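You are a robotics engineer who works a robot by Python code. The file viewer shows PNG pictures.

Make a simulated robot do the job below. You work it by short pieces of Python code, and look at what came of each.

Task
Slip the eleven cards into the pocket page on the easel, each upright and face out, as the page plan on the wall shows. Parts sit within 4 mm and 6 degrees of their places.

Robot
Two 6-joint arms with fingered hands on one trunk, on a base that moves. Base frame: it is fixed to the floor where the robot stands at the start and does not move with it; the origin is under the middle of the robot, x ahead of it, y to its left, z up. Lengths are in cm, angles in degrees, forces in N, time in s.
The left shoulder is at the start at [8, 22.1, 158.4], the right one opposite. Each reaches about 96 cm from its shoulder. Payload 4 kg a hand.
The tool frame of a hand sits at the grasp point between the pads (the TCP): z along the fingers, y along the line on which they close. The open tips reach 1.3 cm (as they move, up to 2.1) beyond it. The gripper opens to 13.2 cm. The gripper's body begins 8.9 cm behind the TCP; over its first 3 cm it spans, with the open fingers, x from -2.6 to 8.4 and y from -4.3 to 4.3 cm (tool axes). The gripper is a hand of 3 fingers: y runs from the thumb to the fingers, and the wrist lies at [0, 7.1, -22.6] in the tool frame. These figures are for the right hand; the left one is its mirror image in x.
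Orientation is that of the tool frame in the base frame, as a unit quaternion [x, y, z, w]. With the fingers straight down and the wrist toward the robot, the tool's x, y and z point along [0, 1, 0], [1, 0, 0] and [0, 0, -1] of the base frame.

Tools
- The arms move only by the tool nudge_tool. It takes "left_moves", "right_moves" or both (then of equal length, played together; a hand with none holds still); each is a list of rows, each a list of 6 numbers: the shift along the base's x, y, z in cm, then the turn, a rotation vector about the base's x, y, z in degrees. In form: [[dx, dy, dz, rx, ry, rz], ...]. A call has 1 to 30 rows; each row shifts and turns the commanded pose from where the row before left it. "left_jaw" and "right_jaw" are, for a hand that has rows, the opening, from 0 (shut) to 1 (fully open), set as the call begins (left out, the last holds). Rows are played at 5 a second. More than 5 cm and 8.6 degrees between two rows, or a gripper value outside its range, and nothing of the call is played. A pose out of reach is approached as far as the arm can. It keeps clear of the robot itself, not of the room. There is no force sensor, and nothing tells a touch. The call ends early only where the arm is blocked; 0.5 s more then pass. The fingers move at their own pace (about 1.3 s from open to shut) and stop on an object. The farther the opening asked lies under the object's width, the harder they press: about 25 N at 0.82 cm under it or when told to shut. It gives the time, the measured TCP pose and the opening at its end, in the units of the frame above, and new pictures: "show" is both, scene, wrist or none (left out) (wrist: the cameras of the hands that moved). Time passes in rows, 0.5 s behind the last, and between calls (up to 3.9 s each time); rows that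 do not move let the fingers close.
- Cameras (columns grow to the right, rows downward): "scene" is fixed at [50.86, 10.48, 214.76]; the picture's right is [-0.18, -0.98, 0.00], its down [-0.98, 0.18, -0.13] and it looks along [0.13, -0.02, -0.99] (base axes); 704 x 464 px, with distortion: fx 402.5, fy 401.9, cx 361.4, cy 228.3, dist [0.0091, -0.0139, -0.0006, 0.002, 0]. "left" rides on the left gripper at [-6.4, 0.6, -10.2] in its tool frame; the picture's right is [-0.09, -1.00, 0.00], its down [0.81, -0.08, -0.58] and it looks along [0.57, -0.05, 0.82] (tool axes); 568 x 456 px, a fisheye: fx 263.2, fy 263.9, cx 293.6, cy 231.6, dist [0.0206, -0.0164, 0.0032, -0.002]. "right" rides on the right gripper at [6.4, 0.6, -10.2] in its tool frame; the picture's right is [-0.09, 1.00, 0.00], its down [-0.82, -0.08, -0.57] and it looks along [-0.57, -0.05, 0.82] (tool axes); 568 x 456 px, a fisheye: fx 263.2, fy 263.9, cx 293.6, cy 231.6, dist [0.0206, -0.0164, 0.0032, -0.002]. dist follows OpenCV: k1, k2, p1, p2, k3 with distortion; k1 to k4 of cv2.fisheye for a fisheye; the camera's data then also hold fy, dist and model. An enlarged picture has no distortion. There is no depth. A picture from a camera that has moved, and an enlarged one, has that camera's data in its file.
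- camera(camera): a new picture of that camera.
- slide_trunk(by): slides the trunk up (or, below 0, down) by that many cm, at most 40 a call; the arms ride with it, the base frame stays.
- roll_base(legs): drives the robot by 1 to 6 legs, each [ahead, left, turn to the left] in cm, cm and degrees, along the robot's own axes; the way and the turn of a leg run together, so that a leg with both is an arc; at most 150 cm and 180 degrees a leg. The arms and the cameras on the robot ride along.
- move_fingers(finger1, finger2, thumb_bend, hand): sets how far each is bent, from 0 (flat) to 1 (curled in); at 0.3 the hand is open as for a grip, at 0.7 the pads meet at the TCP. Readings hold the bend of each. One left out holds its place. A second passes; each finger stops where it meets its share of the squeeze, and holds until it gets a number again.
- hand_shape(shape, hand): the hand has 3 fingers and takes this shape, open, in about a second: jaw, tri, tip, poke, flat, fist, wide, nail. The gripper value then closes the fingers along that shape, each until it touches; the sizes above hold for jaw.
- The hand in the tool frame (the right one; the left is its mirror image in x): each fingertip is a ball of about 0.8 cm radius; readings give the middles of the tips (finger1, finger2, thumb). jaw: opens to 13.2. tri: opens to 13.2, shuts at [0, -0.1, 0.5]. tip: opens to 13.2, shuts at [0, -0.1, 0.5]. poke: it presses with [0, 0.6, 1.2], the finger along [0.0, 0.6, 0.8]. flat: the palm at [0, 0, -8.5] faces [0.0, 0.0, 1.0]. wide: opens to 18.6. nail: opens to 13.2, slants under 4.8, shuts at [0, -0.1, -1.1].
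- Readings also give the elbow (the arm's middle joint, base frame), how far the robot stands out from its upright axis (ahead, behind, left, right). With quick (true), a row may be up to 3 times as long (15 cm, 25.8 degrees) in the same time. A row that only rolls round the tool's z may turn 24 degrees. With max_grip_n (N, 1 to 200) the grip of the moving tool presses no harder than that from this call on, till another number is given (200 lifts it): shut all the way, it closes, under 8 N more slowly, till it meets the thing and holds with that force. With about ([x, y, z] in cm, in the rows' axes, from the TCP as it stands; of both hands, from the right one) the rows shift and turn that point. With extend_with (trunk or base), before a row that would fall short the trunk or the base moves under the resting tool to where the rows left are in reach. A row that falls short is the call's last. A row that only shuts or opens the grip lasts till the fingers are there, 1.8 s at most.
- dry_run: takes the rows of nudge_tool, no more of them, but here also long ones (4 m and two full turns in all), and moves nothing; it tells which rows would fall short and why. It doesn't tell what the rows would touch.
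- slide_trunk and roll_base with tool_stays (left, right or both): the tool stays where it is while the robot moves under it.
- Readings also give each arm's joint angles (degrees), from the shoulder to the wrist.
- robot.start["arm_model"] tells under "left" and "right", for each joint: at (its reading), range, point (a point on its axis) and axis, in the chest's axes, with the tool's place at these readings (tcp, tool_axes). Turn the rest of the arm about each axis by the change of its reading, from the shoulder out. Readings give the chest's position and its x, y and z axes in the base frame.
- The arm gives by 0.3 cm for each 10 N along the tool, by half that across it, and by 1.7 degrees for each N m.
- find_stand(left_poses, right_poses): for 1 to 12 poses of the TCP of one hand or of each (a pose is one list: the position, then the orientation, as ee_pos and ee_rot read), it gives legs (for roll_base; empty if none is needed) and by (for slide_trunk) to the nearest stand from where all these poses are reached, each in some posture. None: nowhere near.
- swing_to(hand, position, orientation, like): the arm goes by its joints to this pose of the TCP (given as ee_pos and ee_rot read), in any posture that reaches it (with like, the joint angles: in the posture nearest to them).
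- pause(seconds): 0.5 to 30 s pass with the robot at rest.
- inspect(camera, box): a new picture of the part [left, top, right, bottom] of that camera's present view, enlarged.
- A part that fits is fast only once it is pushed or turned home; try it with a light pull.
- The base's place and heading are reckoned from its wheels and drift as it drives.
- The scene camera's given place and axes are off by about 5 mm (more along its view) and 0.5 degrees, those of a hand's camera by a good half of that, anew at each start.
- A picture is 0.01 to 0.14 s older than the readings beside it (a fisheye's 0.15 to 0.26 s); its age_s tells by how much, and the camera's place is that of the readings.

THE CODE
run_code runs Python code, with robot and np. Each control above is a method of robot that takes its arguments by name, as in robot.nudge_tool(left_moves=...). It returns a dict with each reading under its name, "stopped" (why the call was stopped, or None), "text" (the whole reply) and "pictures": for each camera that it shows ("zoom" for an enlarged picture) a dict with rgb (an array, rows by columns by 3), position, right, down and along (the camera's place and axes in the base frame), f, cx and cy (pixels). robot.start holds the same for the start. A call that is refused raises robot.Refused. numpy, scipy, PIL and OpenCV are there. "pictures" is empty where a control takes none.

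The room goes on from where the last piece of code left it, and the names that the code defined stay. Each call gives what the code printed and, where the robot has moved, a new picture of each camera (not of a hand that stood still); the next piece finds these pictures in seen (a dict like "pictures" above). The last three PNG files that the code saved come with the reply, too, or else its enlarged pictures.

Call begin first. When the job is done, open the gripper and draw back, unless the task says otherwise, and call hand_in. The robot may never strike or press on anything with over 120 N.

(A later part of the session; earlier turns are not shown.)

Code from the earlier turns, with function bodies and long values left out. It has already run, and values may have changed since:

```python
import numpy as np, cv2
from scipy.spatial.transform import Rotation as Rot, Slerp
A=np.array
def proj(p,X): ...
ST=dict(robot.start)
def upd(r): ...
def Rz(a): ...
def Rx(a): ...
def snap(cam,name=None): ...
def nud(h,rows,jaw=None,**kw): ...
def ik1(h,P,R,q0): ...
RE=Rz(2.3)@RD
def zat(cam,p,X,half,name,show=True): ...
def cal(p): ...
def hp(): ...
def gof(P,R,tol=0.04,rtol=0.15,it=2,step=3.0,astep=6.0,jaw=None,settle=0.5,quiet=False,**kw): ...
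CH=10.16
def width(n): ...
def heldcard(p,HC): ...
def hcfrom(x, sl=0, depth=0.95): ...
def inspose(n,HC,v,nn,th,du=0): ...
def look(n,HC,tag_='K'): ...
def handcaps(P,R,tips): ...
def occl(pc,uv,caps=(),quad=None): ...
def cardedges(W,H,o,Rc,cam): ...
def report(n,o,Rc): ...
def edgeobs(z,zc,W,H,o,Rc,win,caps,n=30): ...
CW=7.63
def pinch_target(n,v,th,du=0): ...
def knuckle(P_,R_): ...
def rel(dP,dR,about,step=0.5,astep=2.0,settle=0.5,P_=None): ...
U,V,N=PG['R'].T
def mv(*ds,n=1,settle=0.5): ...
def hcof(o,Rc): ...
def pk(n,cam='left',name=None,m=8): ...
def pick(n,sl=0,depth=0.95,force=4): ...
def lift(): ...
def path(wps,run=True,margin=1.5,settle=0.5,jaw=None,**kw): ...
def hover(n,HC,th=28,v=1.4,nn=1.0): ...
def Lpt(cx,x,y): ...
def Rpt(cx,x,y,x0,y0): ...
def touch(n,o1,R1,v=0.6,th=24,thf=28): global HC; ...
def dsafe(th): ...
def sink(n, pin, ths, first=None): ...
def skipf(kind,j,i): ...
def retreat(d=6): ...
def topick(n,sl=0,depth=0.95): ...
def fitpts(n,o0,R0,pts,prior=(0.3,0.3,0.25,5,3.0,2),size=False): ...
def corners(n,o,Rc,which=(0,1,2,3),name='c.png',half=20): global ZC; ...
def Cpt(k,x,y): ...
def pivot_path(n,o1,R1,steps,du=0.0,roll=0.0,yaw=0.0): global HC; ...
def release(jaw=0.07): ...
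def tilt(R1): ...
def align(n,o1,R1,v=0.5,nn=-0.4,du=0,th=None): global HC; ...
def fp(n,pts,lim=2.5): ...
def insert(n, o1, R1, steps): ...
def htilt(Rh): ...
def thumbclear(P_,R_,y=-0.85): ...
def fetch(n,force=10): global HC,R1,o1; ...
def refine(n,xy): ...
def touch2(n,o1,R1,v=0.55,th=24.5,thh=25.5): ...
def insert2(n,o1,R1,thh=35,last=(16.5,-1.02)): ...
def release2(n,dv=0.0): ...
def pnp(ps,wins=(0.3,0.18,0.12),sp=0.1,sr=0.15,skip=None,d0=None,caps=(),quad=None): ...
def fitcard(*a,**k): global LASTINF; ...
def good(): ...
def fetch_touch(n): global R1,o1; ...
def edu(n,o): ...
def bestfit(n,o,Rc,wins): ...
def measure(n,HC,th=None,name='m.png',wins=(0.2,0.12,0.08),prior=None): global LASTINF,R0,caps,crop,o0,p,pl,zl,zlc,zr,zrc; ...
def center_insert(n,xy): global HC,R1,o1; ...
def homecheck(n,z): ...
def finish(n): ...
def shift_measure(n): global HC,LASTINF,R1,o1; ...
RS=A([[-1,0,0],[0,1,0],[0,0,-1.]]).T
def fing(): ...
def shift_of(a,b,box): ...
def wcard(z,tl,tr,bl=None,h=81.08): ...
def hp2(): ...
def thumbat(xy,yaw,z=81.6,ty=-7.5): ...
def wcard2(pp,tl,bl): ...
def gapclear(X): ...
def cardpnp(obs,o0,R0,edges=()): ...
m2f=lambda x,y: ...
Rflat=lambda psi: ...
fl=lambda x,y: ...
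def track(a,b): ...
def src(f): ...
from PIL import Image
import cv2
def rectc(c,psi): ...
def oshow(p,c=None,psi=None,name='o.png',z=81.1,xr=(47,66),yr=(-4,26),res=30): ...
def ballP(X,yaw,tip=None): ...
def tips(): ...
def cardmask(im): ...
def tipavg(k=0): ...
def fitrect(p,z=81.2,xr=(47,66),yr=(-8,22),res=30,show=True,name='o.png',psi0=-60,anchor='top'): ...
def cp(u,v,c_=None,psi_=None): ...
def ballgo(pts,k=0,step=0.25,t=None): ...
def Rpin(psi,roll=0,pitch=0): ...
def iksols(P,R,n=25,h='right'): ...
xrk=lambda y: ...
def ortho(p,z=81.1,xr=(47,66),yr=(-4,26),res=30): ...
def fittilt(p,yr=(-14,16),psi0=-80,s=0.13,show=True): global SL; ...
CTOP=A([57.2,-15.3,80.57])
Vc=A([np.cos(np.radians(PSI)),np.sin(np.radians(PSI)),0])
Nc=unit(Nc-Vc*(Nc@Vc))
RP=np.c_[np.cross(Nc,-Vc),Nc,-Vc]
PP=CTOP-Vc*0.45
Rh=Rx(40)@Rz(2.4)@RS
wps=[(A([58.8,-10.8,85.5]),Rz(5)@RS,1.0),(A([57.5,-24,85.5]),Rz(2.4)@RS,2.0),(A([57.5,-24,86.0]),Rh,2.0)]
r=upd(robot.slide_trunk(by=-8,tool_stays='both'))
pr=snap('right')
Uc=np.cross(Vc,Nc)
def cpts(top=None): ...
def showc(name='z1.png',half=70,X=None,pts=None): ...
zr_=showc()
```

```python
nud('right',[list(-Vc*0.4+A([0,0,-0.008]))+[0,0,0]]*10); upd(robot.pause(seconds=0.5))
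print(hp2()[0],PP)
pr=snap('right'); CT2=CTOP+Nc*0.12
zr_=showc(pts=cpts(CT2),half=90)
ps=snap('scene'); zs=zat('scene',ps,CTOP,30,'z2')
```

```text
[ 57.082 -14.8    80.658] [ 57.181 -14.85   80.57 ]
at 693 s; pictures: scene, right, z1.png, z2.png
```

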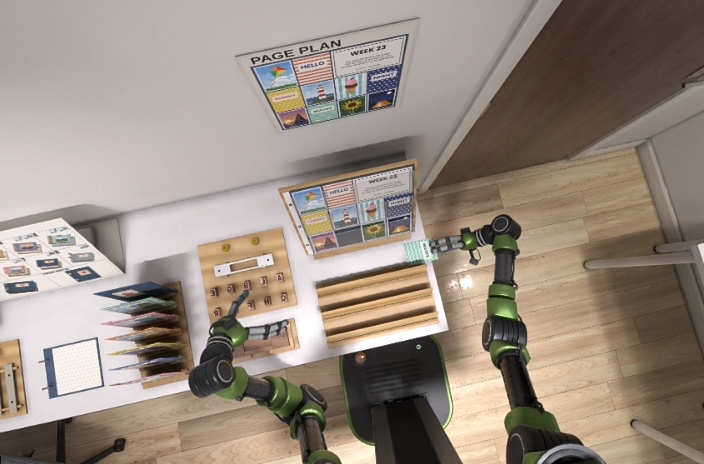

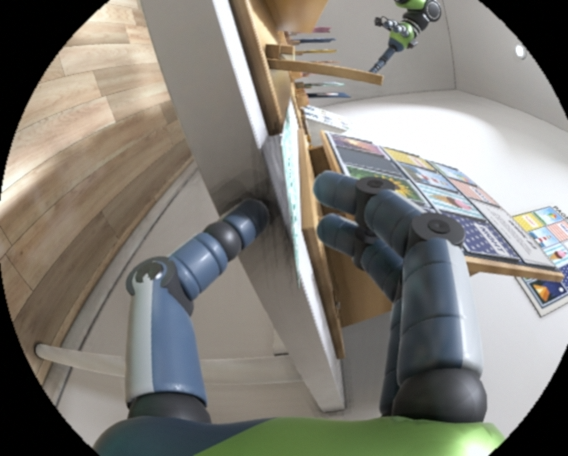

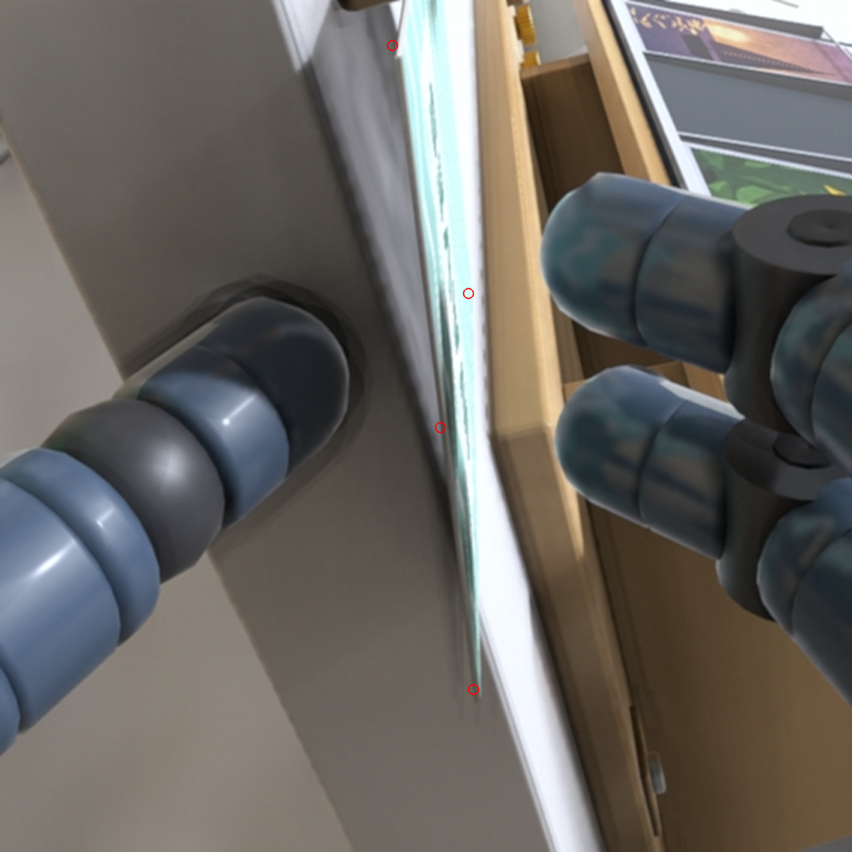

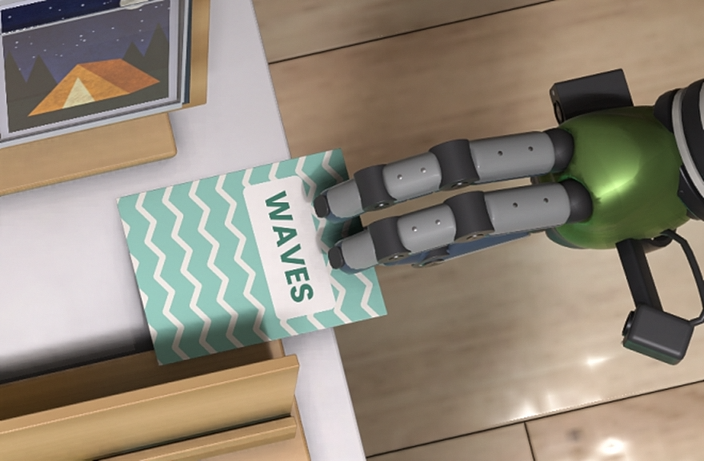

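```python
nud('right',[[0]*6]*8,jaw=0.0,max_grip_n=10); upd(robot.pause(seconds=1.0))
print(ST['right_fingertips'],ST['right_bend'],ST['right_gripper_width'])
pr=snap('right'); zr_=showc(pts=cpts(CT2),half=90)
ps=snap('scene'); zs=zat('scene',ps,CTOP,30,'z2')
```

```text
[[1.21, 0.6, 0.55], [-1.12, 0.64, 0.47], [0.05, -0.69, 0.42]] [0.71, 0.71, 0.7] 0.03
at 697 s; pictures: scene, right, z1.png, z2.png
```

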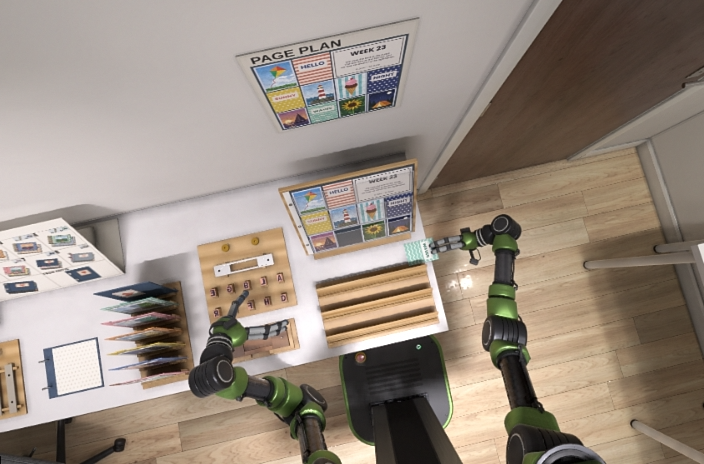

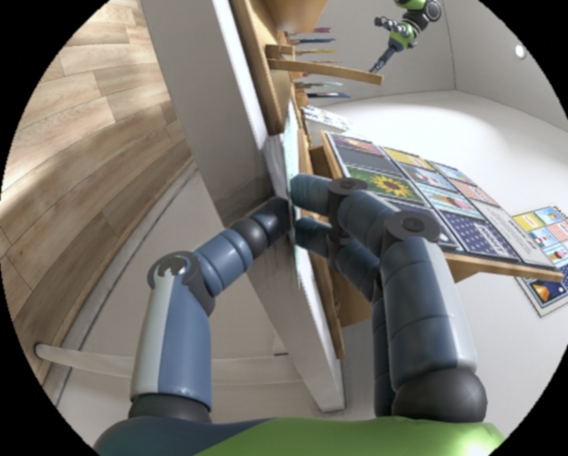

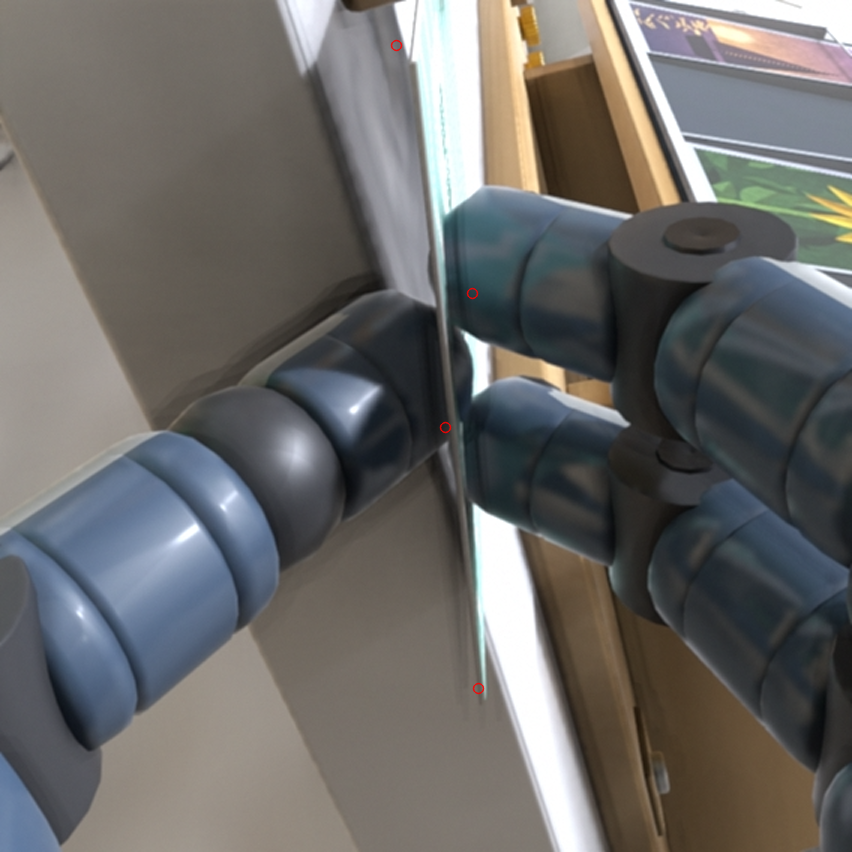

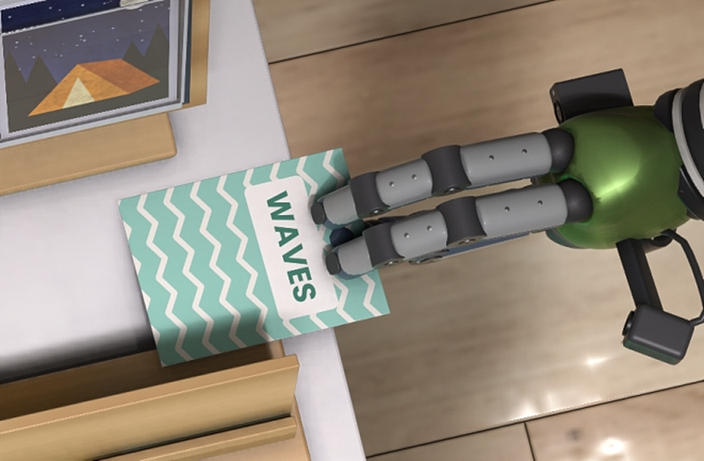

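```python
nud('right',[[0.03,0,0.25,0,0,0]]*10); upd(robot.pause(seconds=0.7))
print(hp2()[0],ST['right_joint angles'],ST['right_fingertips'])
pr=snap('right'); zr_=showc(pts=cpts(CT2+A([0.3,0,2.5])),half=110,X=CT2+A([0.3,3,2.5]))
ps=snap('scene'); zs=zat('scene',ps,CTOP,30,'z2')
```

```text
[ 57.491 -14.663  83.067] [21.1, 25.6, 0.0, 55.9, 43.8, -107.0, -106.1] [[1.21, 0.6, 0.55], [-1.12, 0.64, 0.47], [0.05, -0.69, 0.42]]
at 700 s; pictures: scene, right, z1.png, z2.png
```

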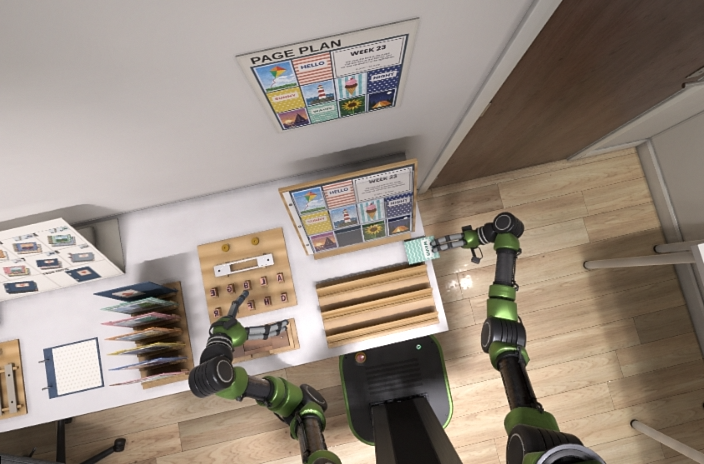

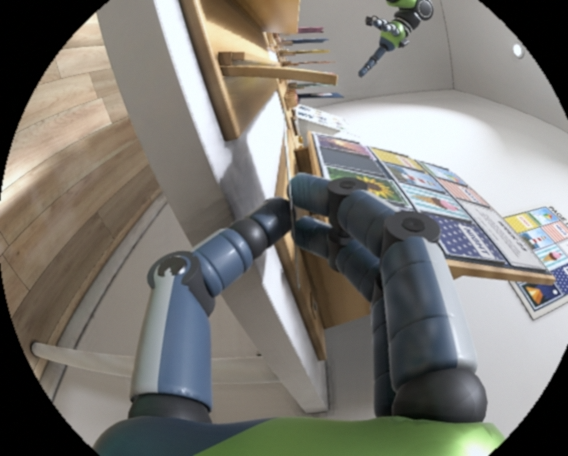

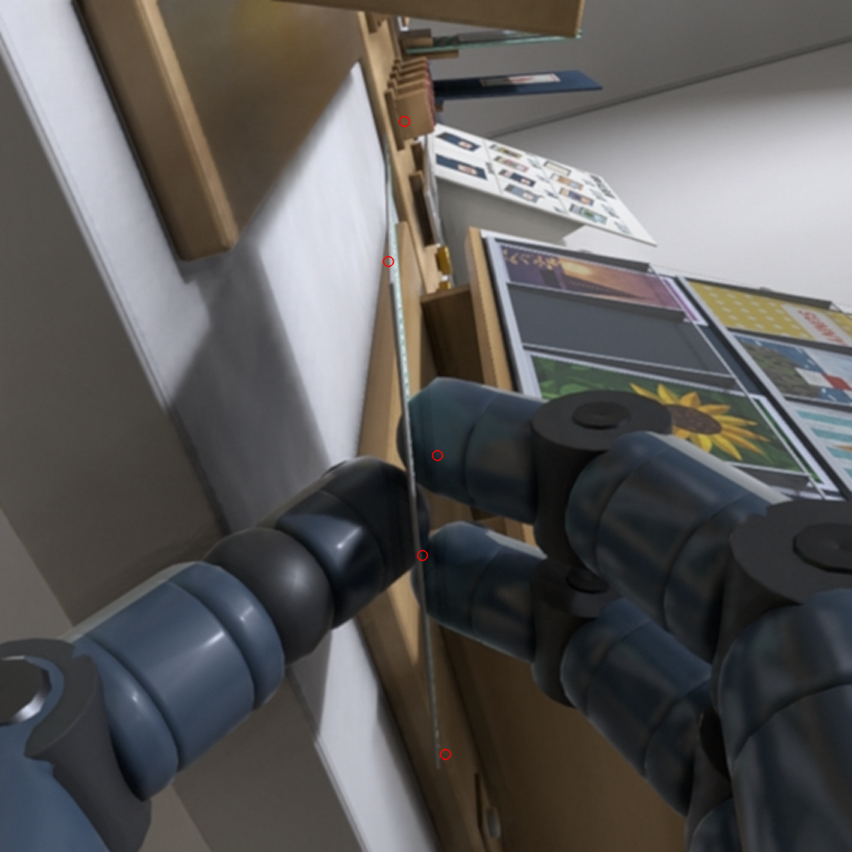

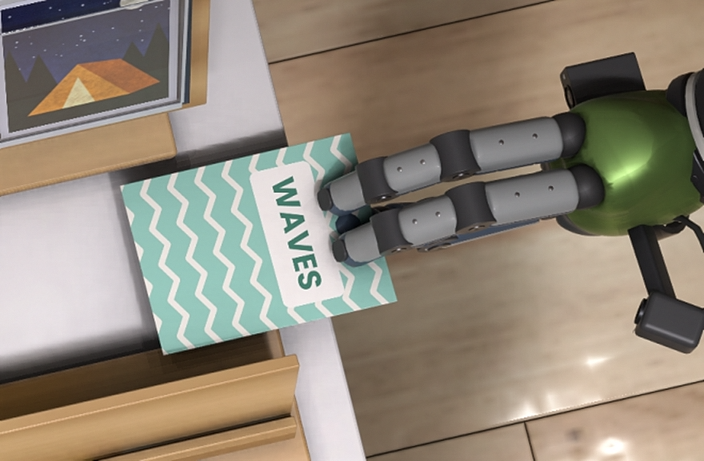

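```python
r=upd(robot.slide_trunk(by=10.3,tool_stays='left')); print(r['stopped'],hp2()[0],ST['left_ee_pos'])
r=upd(robot.slide_trunk(by=5.1)); print(r['stopped'],hp2()[0],ST['left_ee_pos'],ST['chest position'],ST['trunk travel left (down, up)'])
print(ST['right_joint angles'],ST['left_joint angles'],ST['right_fingertips'])
n='waves'; HC=hcfrom(A([0,0.1,0.1,4.2,0,0.]))
P0,R0_=hp2()
for wps in ([(A([55,-14,99]),Rx(45)@Rz(30)@RS,2.0),(A([52,-10,100]),Rz(70)@RS,2.0),(A([50,0,102]),RE,2.0)],
            [(A([54,-15,99]),Rz(30)@Rx(45)@RS,2.0),(A([52,-10,100]),Rz(70)@RS,2.0),(A([50,0,102]),RE,2.0)]):
    try: print(path(wps,run=False))
    except Exception as e: print('ERR',e)
print(inspose(n,HC,1.4,1.0,30))
```

```text
None [ 57.464 -14.699  93.364] [47.92, 38.33, 103.07]
None [ 57.549 -14.749  98.447] [47.83, 38.6, 108.19] [2.31, 3.86, 146.75] [-72.0, 12.0]
[21.1, 25.6, 0.0, 55.9, 43.8, -107.0, -106.1] [40.1, -0.4, 0.0, 126.8, 28.1, -91.3, -145.4] [[1.21, 0.6, 0.55], [-1.12, 0.64, 0.47], [0.05, -0.69, 0.42]]
9.069192789027127
3.496952594460282
(array([ 65.131,  12.138, 104.798]), array([[ 0.042, -0.999,  0.014],
       [-0.999, -0.042, -0.   ],
       [ 0.001, -0.014, -1.   ]]))
at 703 s; pictures: scene, right, left
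```

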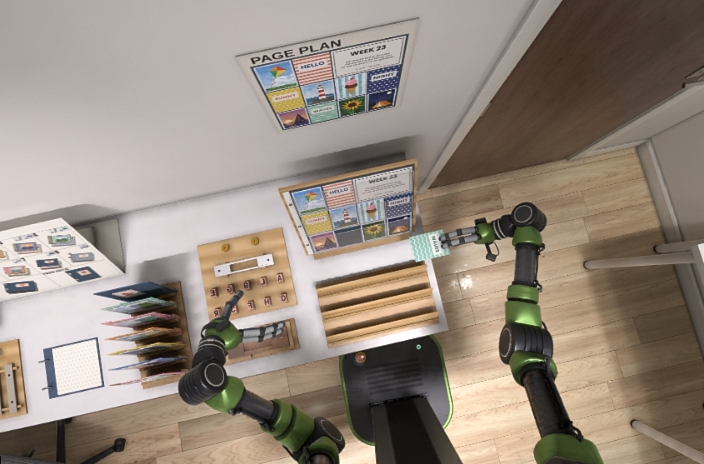

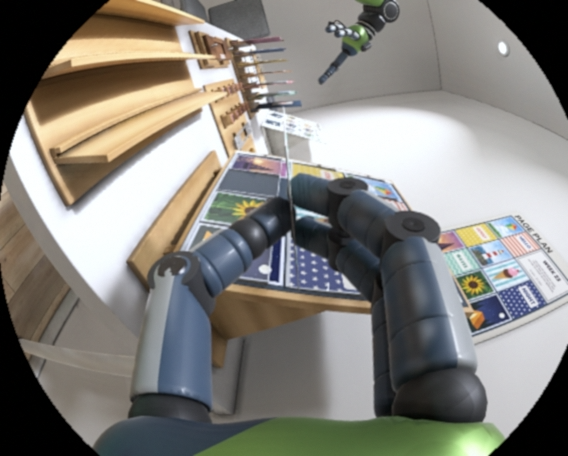

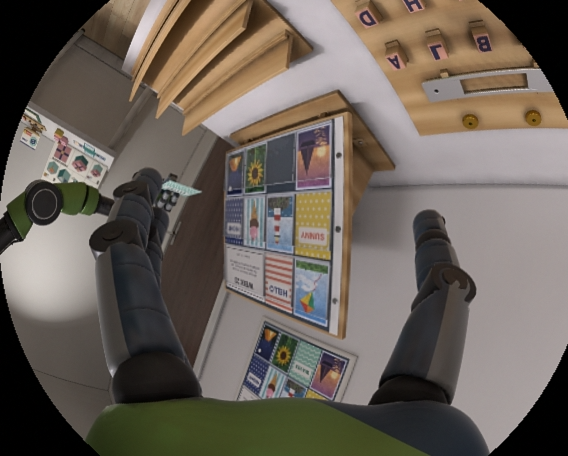

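```python
wps=[(A([55,-13,99]),Rx(45)@Rz(30)@RS,1.5),(A([52,-8,100]),Rz(70)@RS,1.5),(A([50,2,102]),RE,2.0)]
path(wps)
print(ST['right_fingertips'])
hover(n,HC,th=30)
o1,R1=measure(n,HC,wins=(0.3,0.15,0.08)); corners(n,o1,R1)
```

```text
[[1.21, 0.6, 0.55], [-1.12, 0.64, 0.47], [0.05, -0.69, 0.42]]
 margin 17.0 q [-32.2, 32.1, 0.0, 81.5, -19.5, -77.2, -152.3] err [-0.043  0.01  -0.217]
 pnp L [ 0.081 -0.052  0.053  0.002  0.064 -0.034] [(9, 0.008), (18, 0.006)] R [-0.072  0.003  0.008 -0.006 -0.081 -0.029] [(7, 0.094), (9, 0.005)]
  [-0.261  0.069 -0.112 -0.236 -1.112  0.066] [30 18 12 30]
 waves: du -0.265 | BL v 1.32 n 0.85 | BR v 1.26 n 0.96 | tilt 29.9
 corner at [282 220]
at 716 s; pictures: scene, right, m.png, c.png
```

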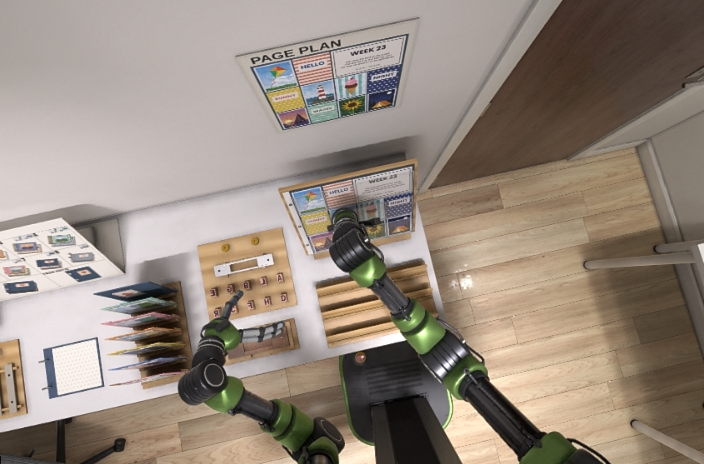

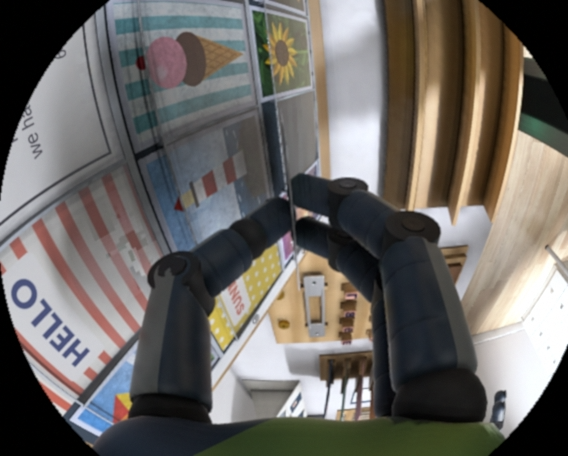

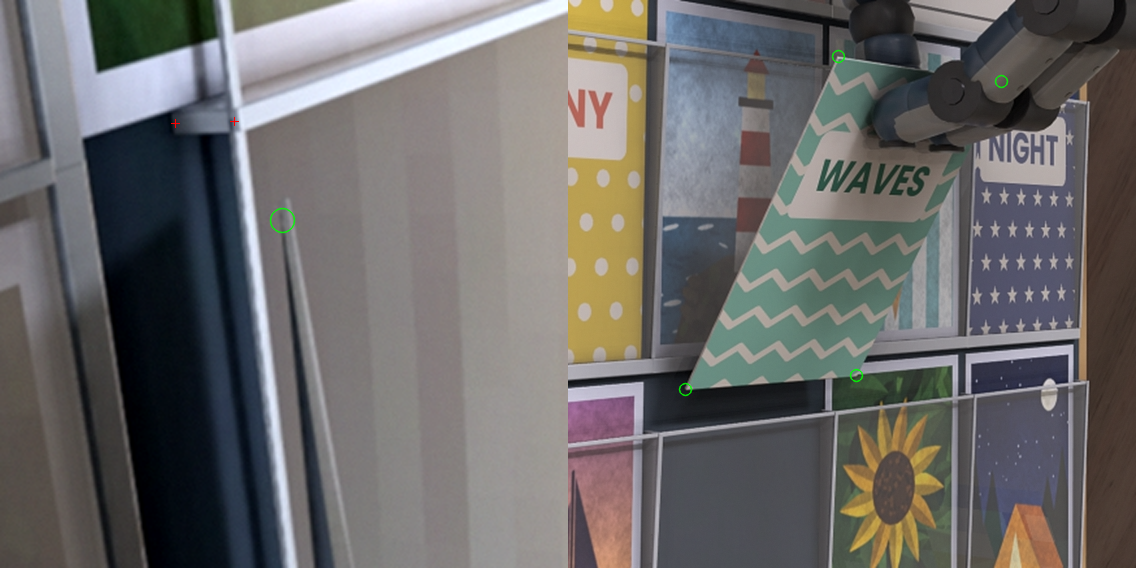

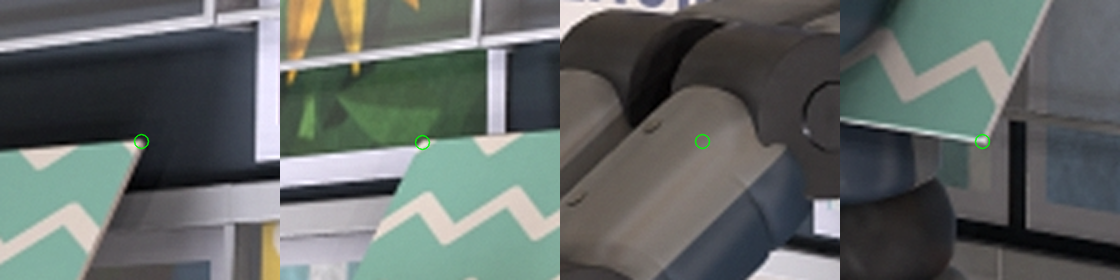

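```python
o1,R1=touch2(n,o1,R1)
```

```text
move [ 1.849 -0.196 -1.239] [-0.043  0.401  0.977] knuckle [12.233 14.641  1.484]
 pnp L [ 0.083 -0.053  0.054  0.003  0.067 -0.033] [(9, 0.013), (17, 0.008)] R [-0.035 -0.001  0.006 -0.002 -0.039 -0.018] [(8, 0.015), (5, 0.001)]
  [ 0.045 -0.111 -0.009  0.013  0.631  1.386] [30 16 12 30]
 waves: du 0.248 | BL v 0.57 n -0.57 | BR v 0.75 n -0.53 | tilt 24.5
 corner at [281 221]
 thumb [1.614 1.311 0.717] [[1.23, 0.59, 0.43], [-1.12, 0.64, 0.47], [0.05, -0.69, 0.42]]
at 718 s; pictures: scene, right, m.png, c.png
```

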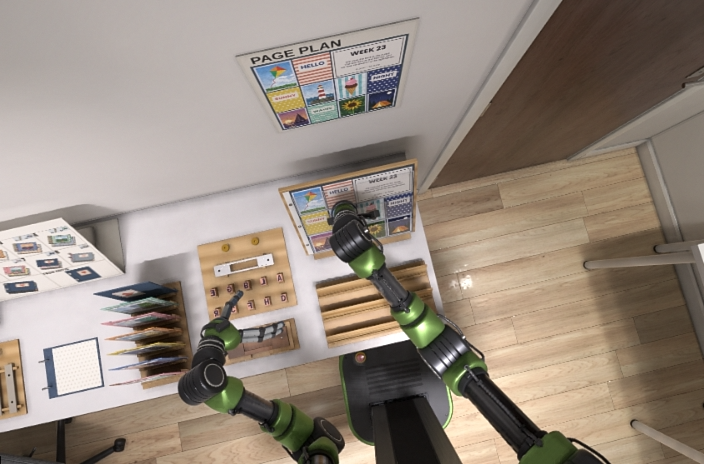

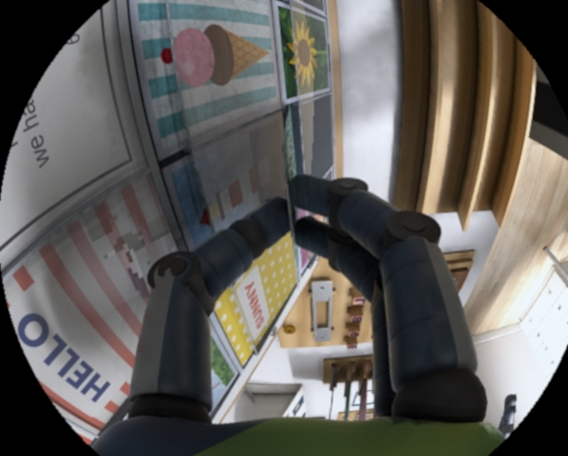

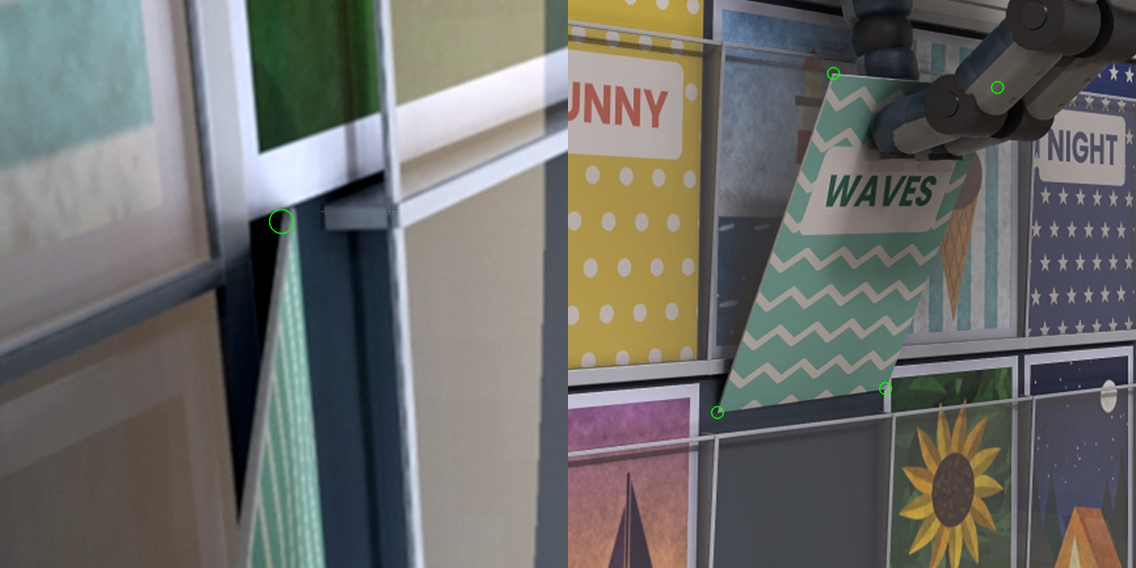

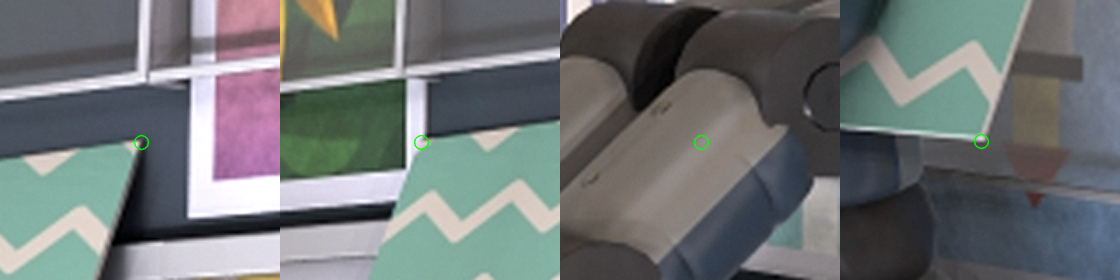

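```python
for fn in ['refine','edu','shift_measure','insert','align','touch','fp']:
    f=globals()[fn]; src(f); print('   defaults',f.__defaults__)
import dis; 
print([ (i.opname,i.argrepr) for i in dis.get_instructions(shift_measure) if i.opname.startswith(('LOAD','STORE','BINARY','UNARY'))])
print([ (i.opname.split('_')[0][0],i.argrepr) for i in dis.get_instructions(center_insert) if i.opname.startswith(('LOAD','STORE','BINARY','UNARY'))])
```

```text
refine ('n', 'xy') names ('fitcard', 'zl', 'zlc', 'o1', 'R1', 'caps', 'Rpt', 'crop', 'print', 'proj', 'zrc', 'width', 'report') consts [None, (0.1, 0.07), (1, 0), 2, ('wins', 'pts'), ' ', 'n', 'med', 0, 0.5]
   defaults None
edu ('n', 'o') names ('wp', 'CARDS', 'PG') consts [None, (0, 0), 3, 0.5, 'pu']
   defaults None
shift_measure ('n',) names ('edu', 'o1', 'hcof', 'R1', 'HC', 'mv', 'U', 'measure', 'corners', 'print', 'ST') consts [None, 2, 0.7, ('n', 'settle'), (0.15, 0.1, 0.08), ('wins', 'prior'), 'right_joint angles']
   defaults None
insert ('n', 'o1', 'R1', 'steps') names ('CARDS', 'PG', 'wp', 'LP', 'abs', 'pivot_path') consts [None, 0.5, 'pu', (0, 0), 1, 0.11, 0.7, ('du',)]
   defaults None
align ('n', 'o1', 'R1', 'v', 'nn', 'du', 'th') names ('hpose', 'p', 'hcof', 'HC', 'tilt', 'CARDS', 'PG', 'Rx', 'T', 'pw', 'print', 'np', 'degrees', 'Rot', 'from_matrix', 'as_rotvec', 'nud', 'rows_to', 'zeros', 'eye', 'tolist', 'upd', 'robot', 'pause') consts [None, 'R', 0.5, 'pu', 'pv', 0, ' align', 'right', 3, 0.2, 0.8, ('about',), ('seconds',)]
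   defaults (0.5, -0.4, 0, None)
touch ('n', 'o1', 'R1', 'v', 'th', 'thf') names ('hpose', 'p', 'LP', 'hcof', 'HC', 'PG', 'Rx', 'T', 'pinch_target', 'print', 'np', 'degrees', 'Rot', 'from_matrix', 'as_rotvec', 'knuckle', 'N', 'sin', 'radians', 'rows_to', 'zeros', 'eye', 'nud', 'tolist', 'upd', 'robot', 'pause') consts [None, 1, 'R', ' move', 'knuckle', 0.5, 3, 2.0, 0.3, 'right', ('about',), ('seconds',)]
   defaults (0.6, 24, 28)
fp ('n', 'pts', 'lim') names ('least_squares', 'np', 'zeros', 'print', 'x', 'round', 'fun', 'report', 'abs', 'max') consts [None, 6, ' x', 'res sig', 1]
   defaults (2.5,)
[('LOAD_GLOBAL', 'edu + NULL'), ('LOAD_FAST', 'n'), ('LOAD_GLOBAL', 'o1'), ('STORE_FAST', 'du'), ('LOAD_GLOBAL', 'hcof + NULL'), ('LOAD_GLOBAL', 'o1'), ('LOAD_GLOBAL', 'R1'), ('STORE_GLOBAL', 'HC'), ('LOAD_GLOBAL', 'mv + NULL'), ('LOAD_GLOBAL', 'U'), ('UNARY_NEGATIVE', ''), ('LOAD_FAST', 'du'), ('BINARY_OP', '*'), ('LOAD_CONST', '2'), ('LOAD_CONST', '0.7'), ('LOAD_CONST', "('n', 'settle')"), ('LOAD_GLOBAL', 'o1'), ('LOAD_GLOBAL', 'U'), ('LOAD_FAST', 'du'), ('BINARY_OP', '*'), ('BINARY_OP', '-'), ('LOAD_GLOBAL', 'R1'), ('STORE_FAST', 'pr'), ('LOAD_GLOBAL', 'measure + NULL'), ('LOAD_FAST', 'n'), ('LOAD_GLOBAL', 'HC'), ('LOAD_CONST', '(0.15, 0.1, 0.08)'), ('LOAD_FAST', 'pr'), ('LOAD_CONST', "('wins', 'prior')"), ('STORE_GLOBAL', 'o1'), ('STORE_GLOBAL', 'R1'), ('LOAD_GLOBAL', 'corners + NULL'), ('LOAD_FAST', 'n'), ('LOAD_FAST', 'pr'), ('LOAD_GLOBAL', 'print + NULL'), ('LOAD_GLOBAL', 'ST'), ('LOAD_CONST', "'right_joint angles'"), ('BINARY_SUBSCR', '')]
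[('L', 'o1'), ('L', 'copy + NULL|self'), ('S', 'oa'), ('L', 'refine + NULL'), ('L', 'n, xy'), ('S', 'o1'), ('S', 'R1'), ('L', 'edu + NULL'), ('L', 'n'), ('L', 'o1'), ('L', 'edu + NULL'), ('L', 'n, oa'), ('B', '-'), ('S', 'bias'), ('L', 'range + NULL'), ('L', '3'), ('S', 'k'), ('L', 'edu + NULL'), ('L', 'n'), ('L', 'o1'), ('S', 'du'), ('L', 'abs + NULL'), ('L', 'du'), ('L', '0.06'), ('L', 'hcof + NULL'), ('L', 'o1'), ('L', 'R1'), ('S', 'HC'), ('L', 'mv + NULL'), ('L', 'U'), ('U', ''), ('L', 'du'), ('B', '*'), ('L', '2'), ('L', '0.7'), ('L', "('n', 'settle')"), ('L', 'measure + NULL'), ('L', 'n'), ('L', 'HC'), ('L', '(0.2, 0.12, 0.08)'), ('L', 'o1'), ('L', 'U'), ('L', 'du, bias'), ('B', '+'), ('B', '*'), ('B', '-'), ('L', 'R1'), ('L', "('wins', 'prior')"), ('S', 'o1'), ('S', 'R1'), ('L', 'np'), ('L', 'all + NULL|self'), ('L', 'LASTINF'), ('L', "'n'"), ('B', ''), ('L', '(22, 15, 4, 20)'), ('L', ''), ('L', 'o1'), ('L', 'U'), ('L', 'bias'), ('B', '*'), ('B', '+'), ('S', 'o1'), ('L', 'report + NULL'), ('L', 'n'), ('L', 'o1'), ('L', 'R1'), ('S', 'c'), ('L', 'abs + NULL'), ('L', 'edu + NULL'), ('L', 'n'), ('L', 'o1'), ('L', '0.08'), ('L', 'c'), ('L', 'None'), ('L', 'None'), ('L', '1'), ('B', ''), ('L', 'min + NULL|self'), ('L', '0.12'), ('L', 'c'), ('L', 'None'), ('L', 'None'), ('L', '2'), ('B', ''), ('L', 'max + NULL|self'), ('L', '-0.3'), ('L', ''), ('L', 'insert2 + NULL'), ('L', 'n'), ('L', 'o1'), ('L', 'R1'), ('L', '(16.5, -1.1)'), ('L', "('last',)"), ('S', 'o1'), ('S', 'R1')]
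at 718 s; pictures: none, as the robot has not moved
```

```python
oa=o1.copy(); o1,R1=refine(n,(291,209)); print('bias',edu(n,o1)-edu(n,oa))
align(n,o1,R1,v=0.7,nn=-0.3,du=0,th=25.5)
o1,R1=measure(n,HC,wins=(0.2,0.12,0.08)); corners(n,o1,R1)
```

```text
[30  2 12 30] 0.0045 [289.185 210.406]
 waves: du 0.314 | BL v 0.57 n -0.60 | BR v 0.77 n -0.46 | tilt 24.6
bias 0.06604771228235329
 align [-0.314  0.03   0.23 ] [ 0.936  1.088 -1.433]
 pnp L [ 0.084 -0.057  0.055  0.007  0.069 -0.031] [(9, 0.012), (17, 0.009)] R [ 0.05  -0.036  0.042  0.008 -0.098 -0.04 ] [(9, 0.035), (14, 0.018)]
  [ 0.081  0.031  0.069  1.92  -0.027 -1.661] [30 16 11 30]
 waves: du -0.269 | BL v 0.88 n -0.50 | BR v 0.73 n -0.59 | tilt 27.7
 corner at [282 221]
at 720 s; pictures: scene, right, m.png, c.png
```

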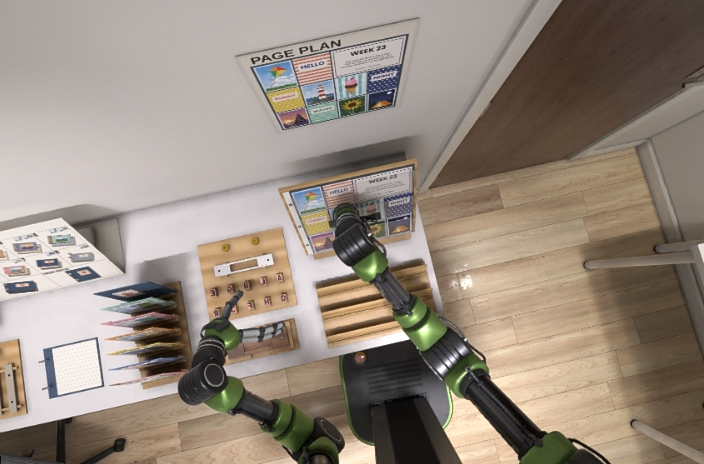

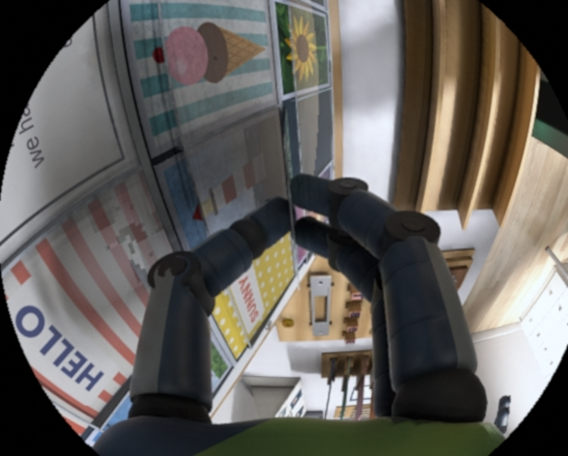

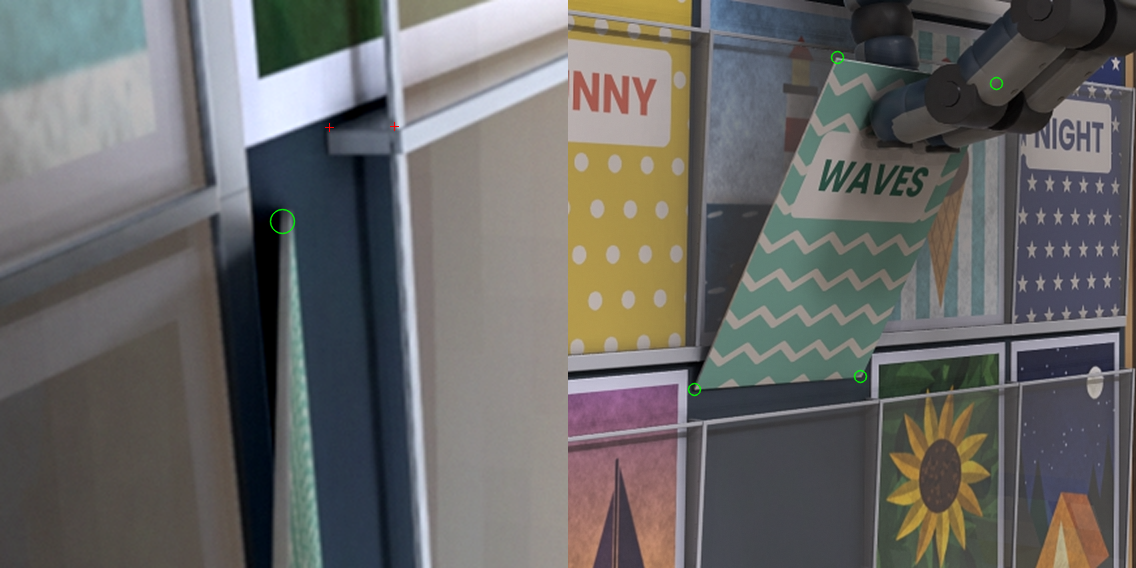

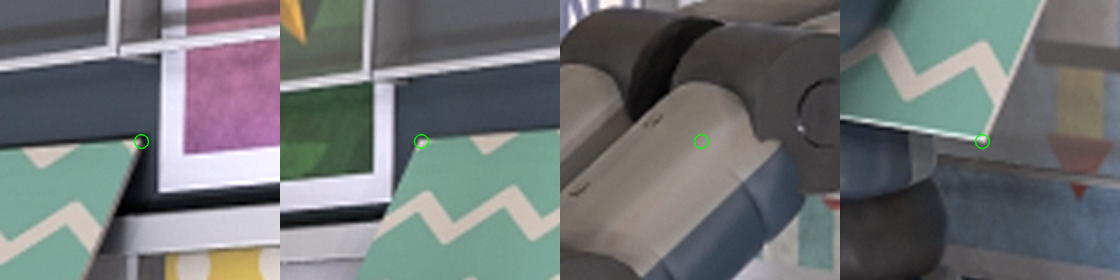

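```python
HC=hcof(o1,R1)
mv(N*0.5,n=3,settle=0.7)
o1,R1=measure(n,HC,wins=(0.3,0.15,0.08)); corners(n,o1,R1); print(hcof(o1,R1))
```

```text
pnp L [ 0.08  -0.052  0.052  0.002  0.063 -0.036] [(9, 0.008), (17, 0.005)] R [-0.036 -0.025  0.038  0.001 -0.132 -0.061] [(9, 0.026), (14, 0.016)]
  [ 0.208 -0.015 -0.09   1.722  0.103 -0.392] [30 16 11 30]
 waves: du -0.314 | BL v 0.96 n -0.29 | BR v 0.76 n -0.41 | tilt 29.4
 corner at [281 221]
(array([-0.182, -0.476,  9.553]), array([[ 1.   ,  0.004, -0.017],
       [ 0.017,  0.051,  0.999],
       [ 0.005, -0.999,  0.051]]))
at 722 s; pictures: scene, right, m.png, c.png
```

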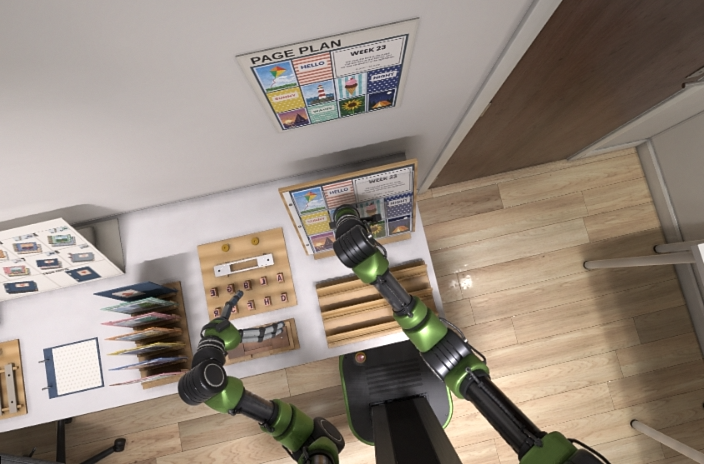

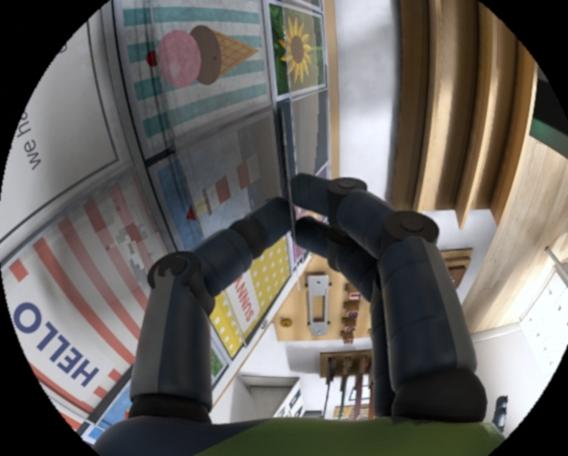

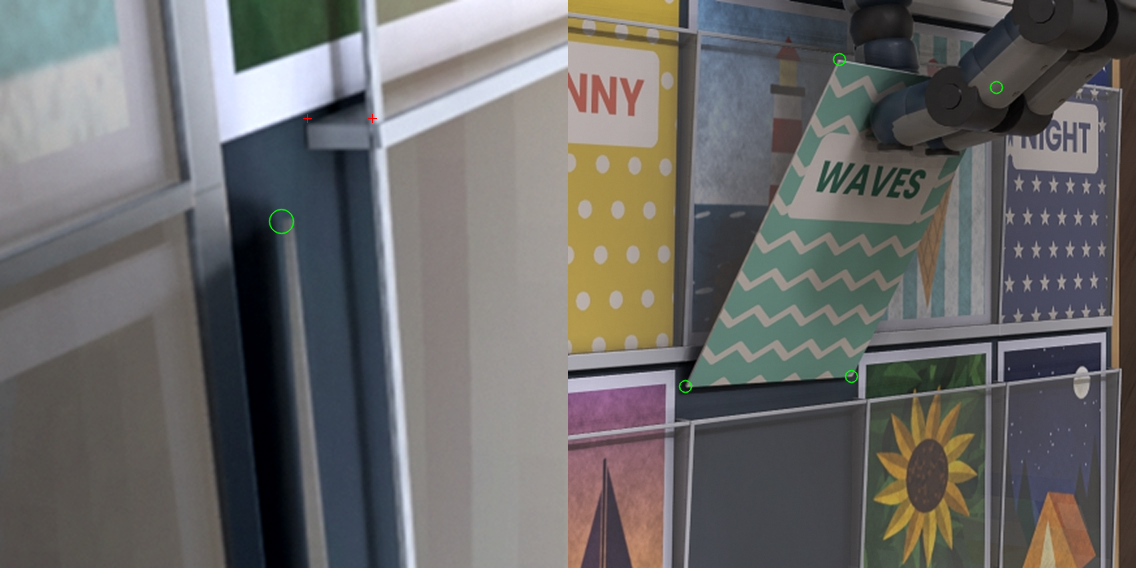

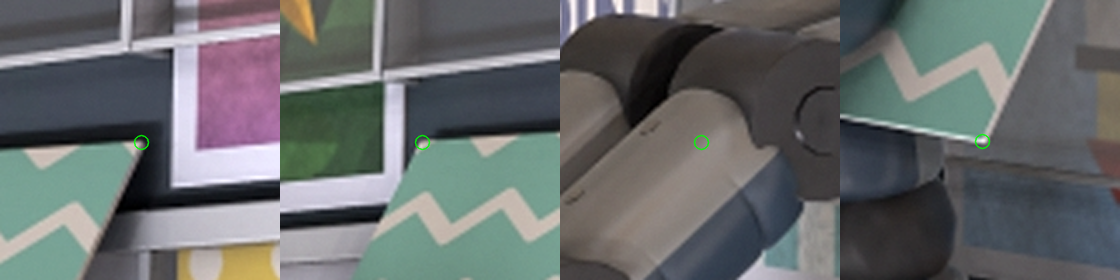

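```python
oa=o1.copy(); o1,R1=refine(n,(289,219)); print('bias',edu(n,o1)-edu(n,oa))
align(n,o1,R1,v=0.85,nn=-0.15,du=0)
o1,R1=measure(n,HC,wins=(0.2,0.12,0.08)); corners(n,o1,R1); print(hcof(o1,R1))
```

```text
[30 16 11 30] 0.0044 [284.869 221.215]
 waves: du -0.313 | BL v 0.96 n -0.28 | BR v 0.76 n -0.39 | tilt 29.4
bias 0.0015863404063587438
 align [ 0.313 -0.011  0.184] [ 0.    -0.812  1.468]
 pnp L [ 0.079 -0.053  0.051  0.003  0.063 -0.037] [(9, 0.007), (17, 0.005)] R [-0.076 -0.018  0.035 -0.002 -0.155 -0.06 ] [(10, 0.039), (14, 0.017)]
  [ 0.15   0.05  -0.064  0.011  0.943  0.73 ] [30 17 12 30]
 waves: du 0.134 | BL v 0.82 n -0.10 | BR v 0.96 n -0.19 | tilt 28.9
 corner at [281 222]
(array([-0.132, -0.526,  9.491]), array([[ 1.   , -0.01 , -0.003],
       [ 0.004,  0.05 ,  0.999],
       [-0.009, -0.999,  0.05 ]]))
at 724 s; pictures: scene, m.png, c.png
```

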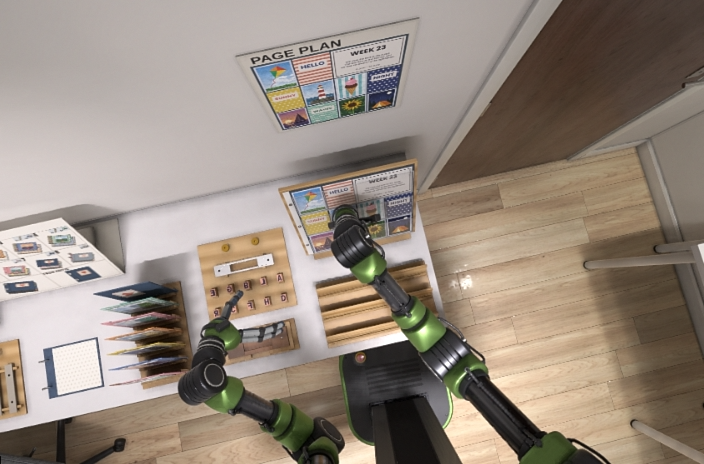

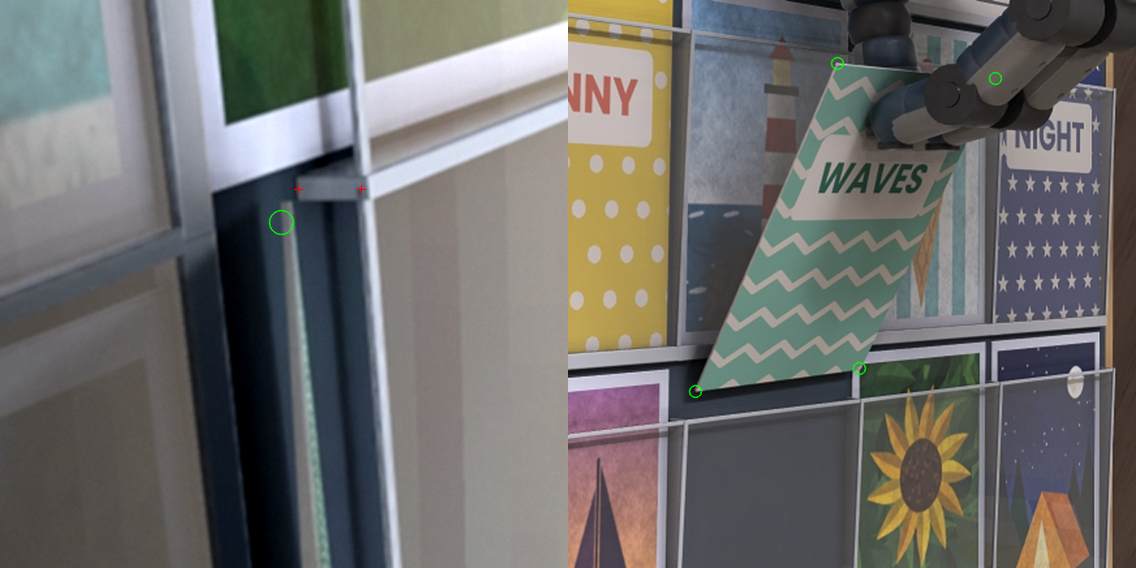

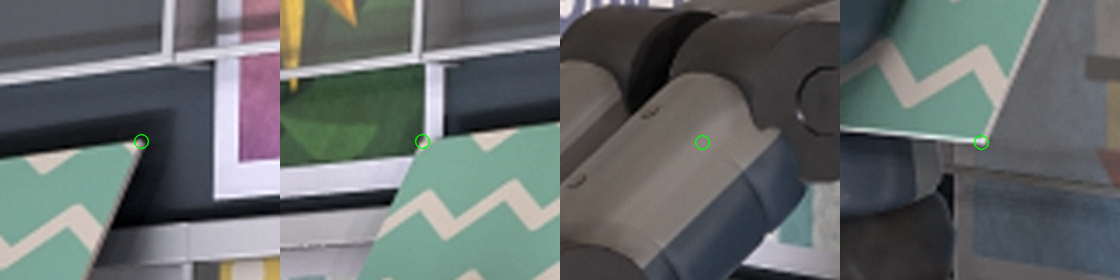

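```python
oa=o1.copy(); o1,R1=refine(n,(288,201)); print('bias',edu(n,o1)-edu(n,oa), hcof(o1,R1))
du=edu(n,o1); roll=np.degrees(np.arcsin(R1[:,0]@V)); print('du',du,'roll',roll)
Rr=Rot.from_rotvec(-N*np.radians(roll)*0.4).as_matrix()
of,Rf=o1-U*du*0.4,Rr@R1
print(np.degrees(np.arcsin(Rf[:,0]@V)))
o1,R1=touch2(n,of,Rf)
```

```text
[30  4 12 30] 0.0066 [286.441 202.774]
 waves: du 0.254 | BL v 0.82 n -0.17 | BR v 0.96 n -0.13 | tilt 29.0
bias 0.12036062522963142 (array([-0.012, -0.531,  9.492]), array([[ 1.   , -0.017, -0.017],
       [ 0.018,  0.052,  0.999],
       [-0.016, -0.999,  0.052]]))
du 0.25423112727530217 roll 1.0641164954661706
0.6384758722838689
 move [ 0.914  0.078 -0.441] [0.683 0.587 0.002] knuckle [12.222 14.638  1.54 ]
 pnp L [ 0.081 -0.051  0.053  0.     0.065 -0.035] [(9, 0.007), (17, 0.006)] R [-0.126 -0.     0.016 -0.005 -0.13  -0.043] [(9, 0.015), (12, 0.004)]
  [-0.013  0.023 -0.11   0.567  0.447  0.451] [30 15 14 30]
 waves: du 0.063 | BL v 0.59 n -0.58 | BR v 0.68 n -0.61 | tilt 25.1
 corner at [282 220]
 thumb [1.756 1.371 0.896] [[1.23, 0.57, 0.52], [-1.12, 0.64, 0.47], [0.05, -0.69, 0.42]]
at 725 s; pictures: scene, right, m.png, c.png
```

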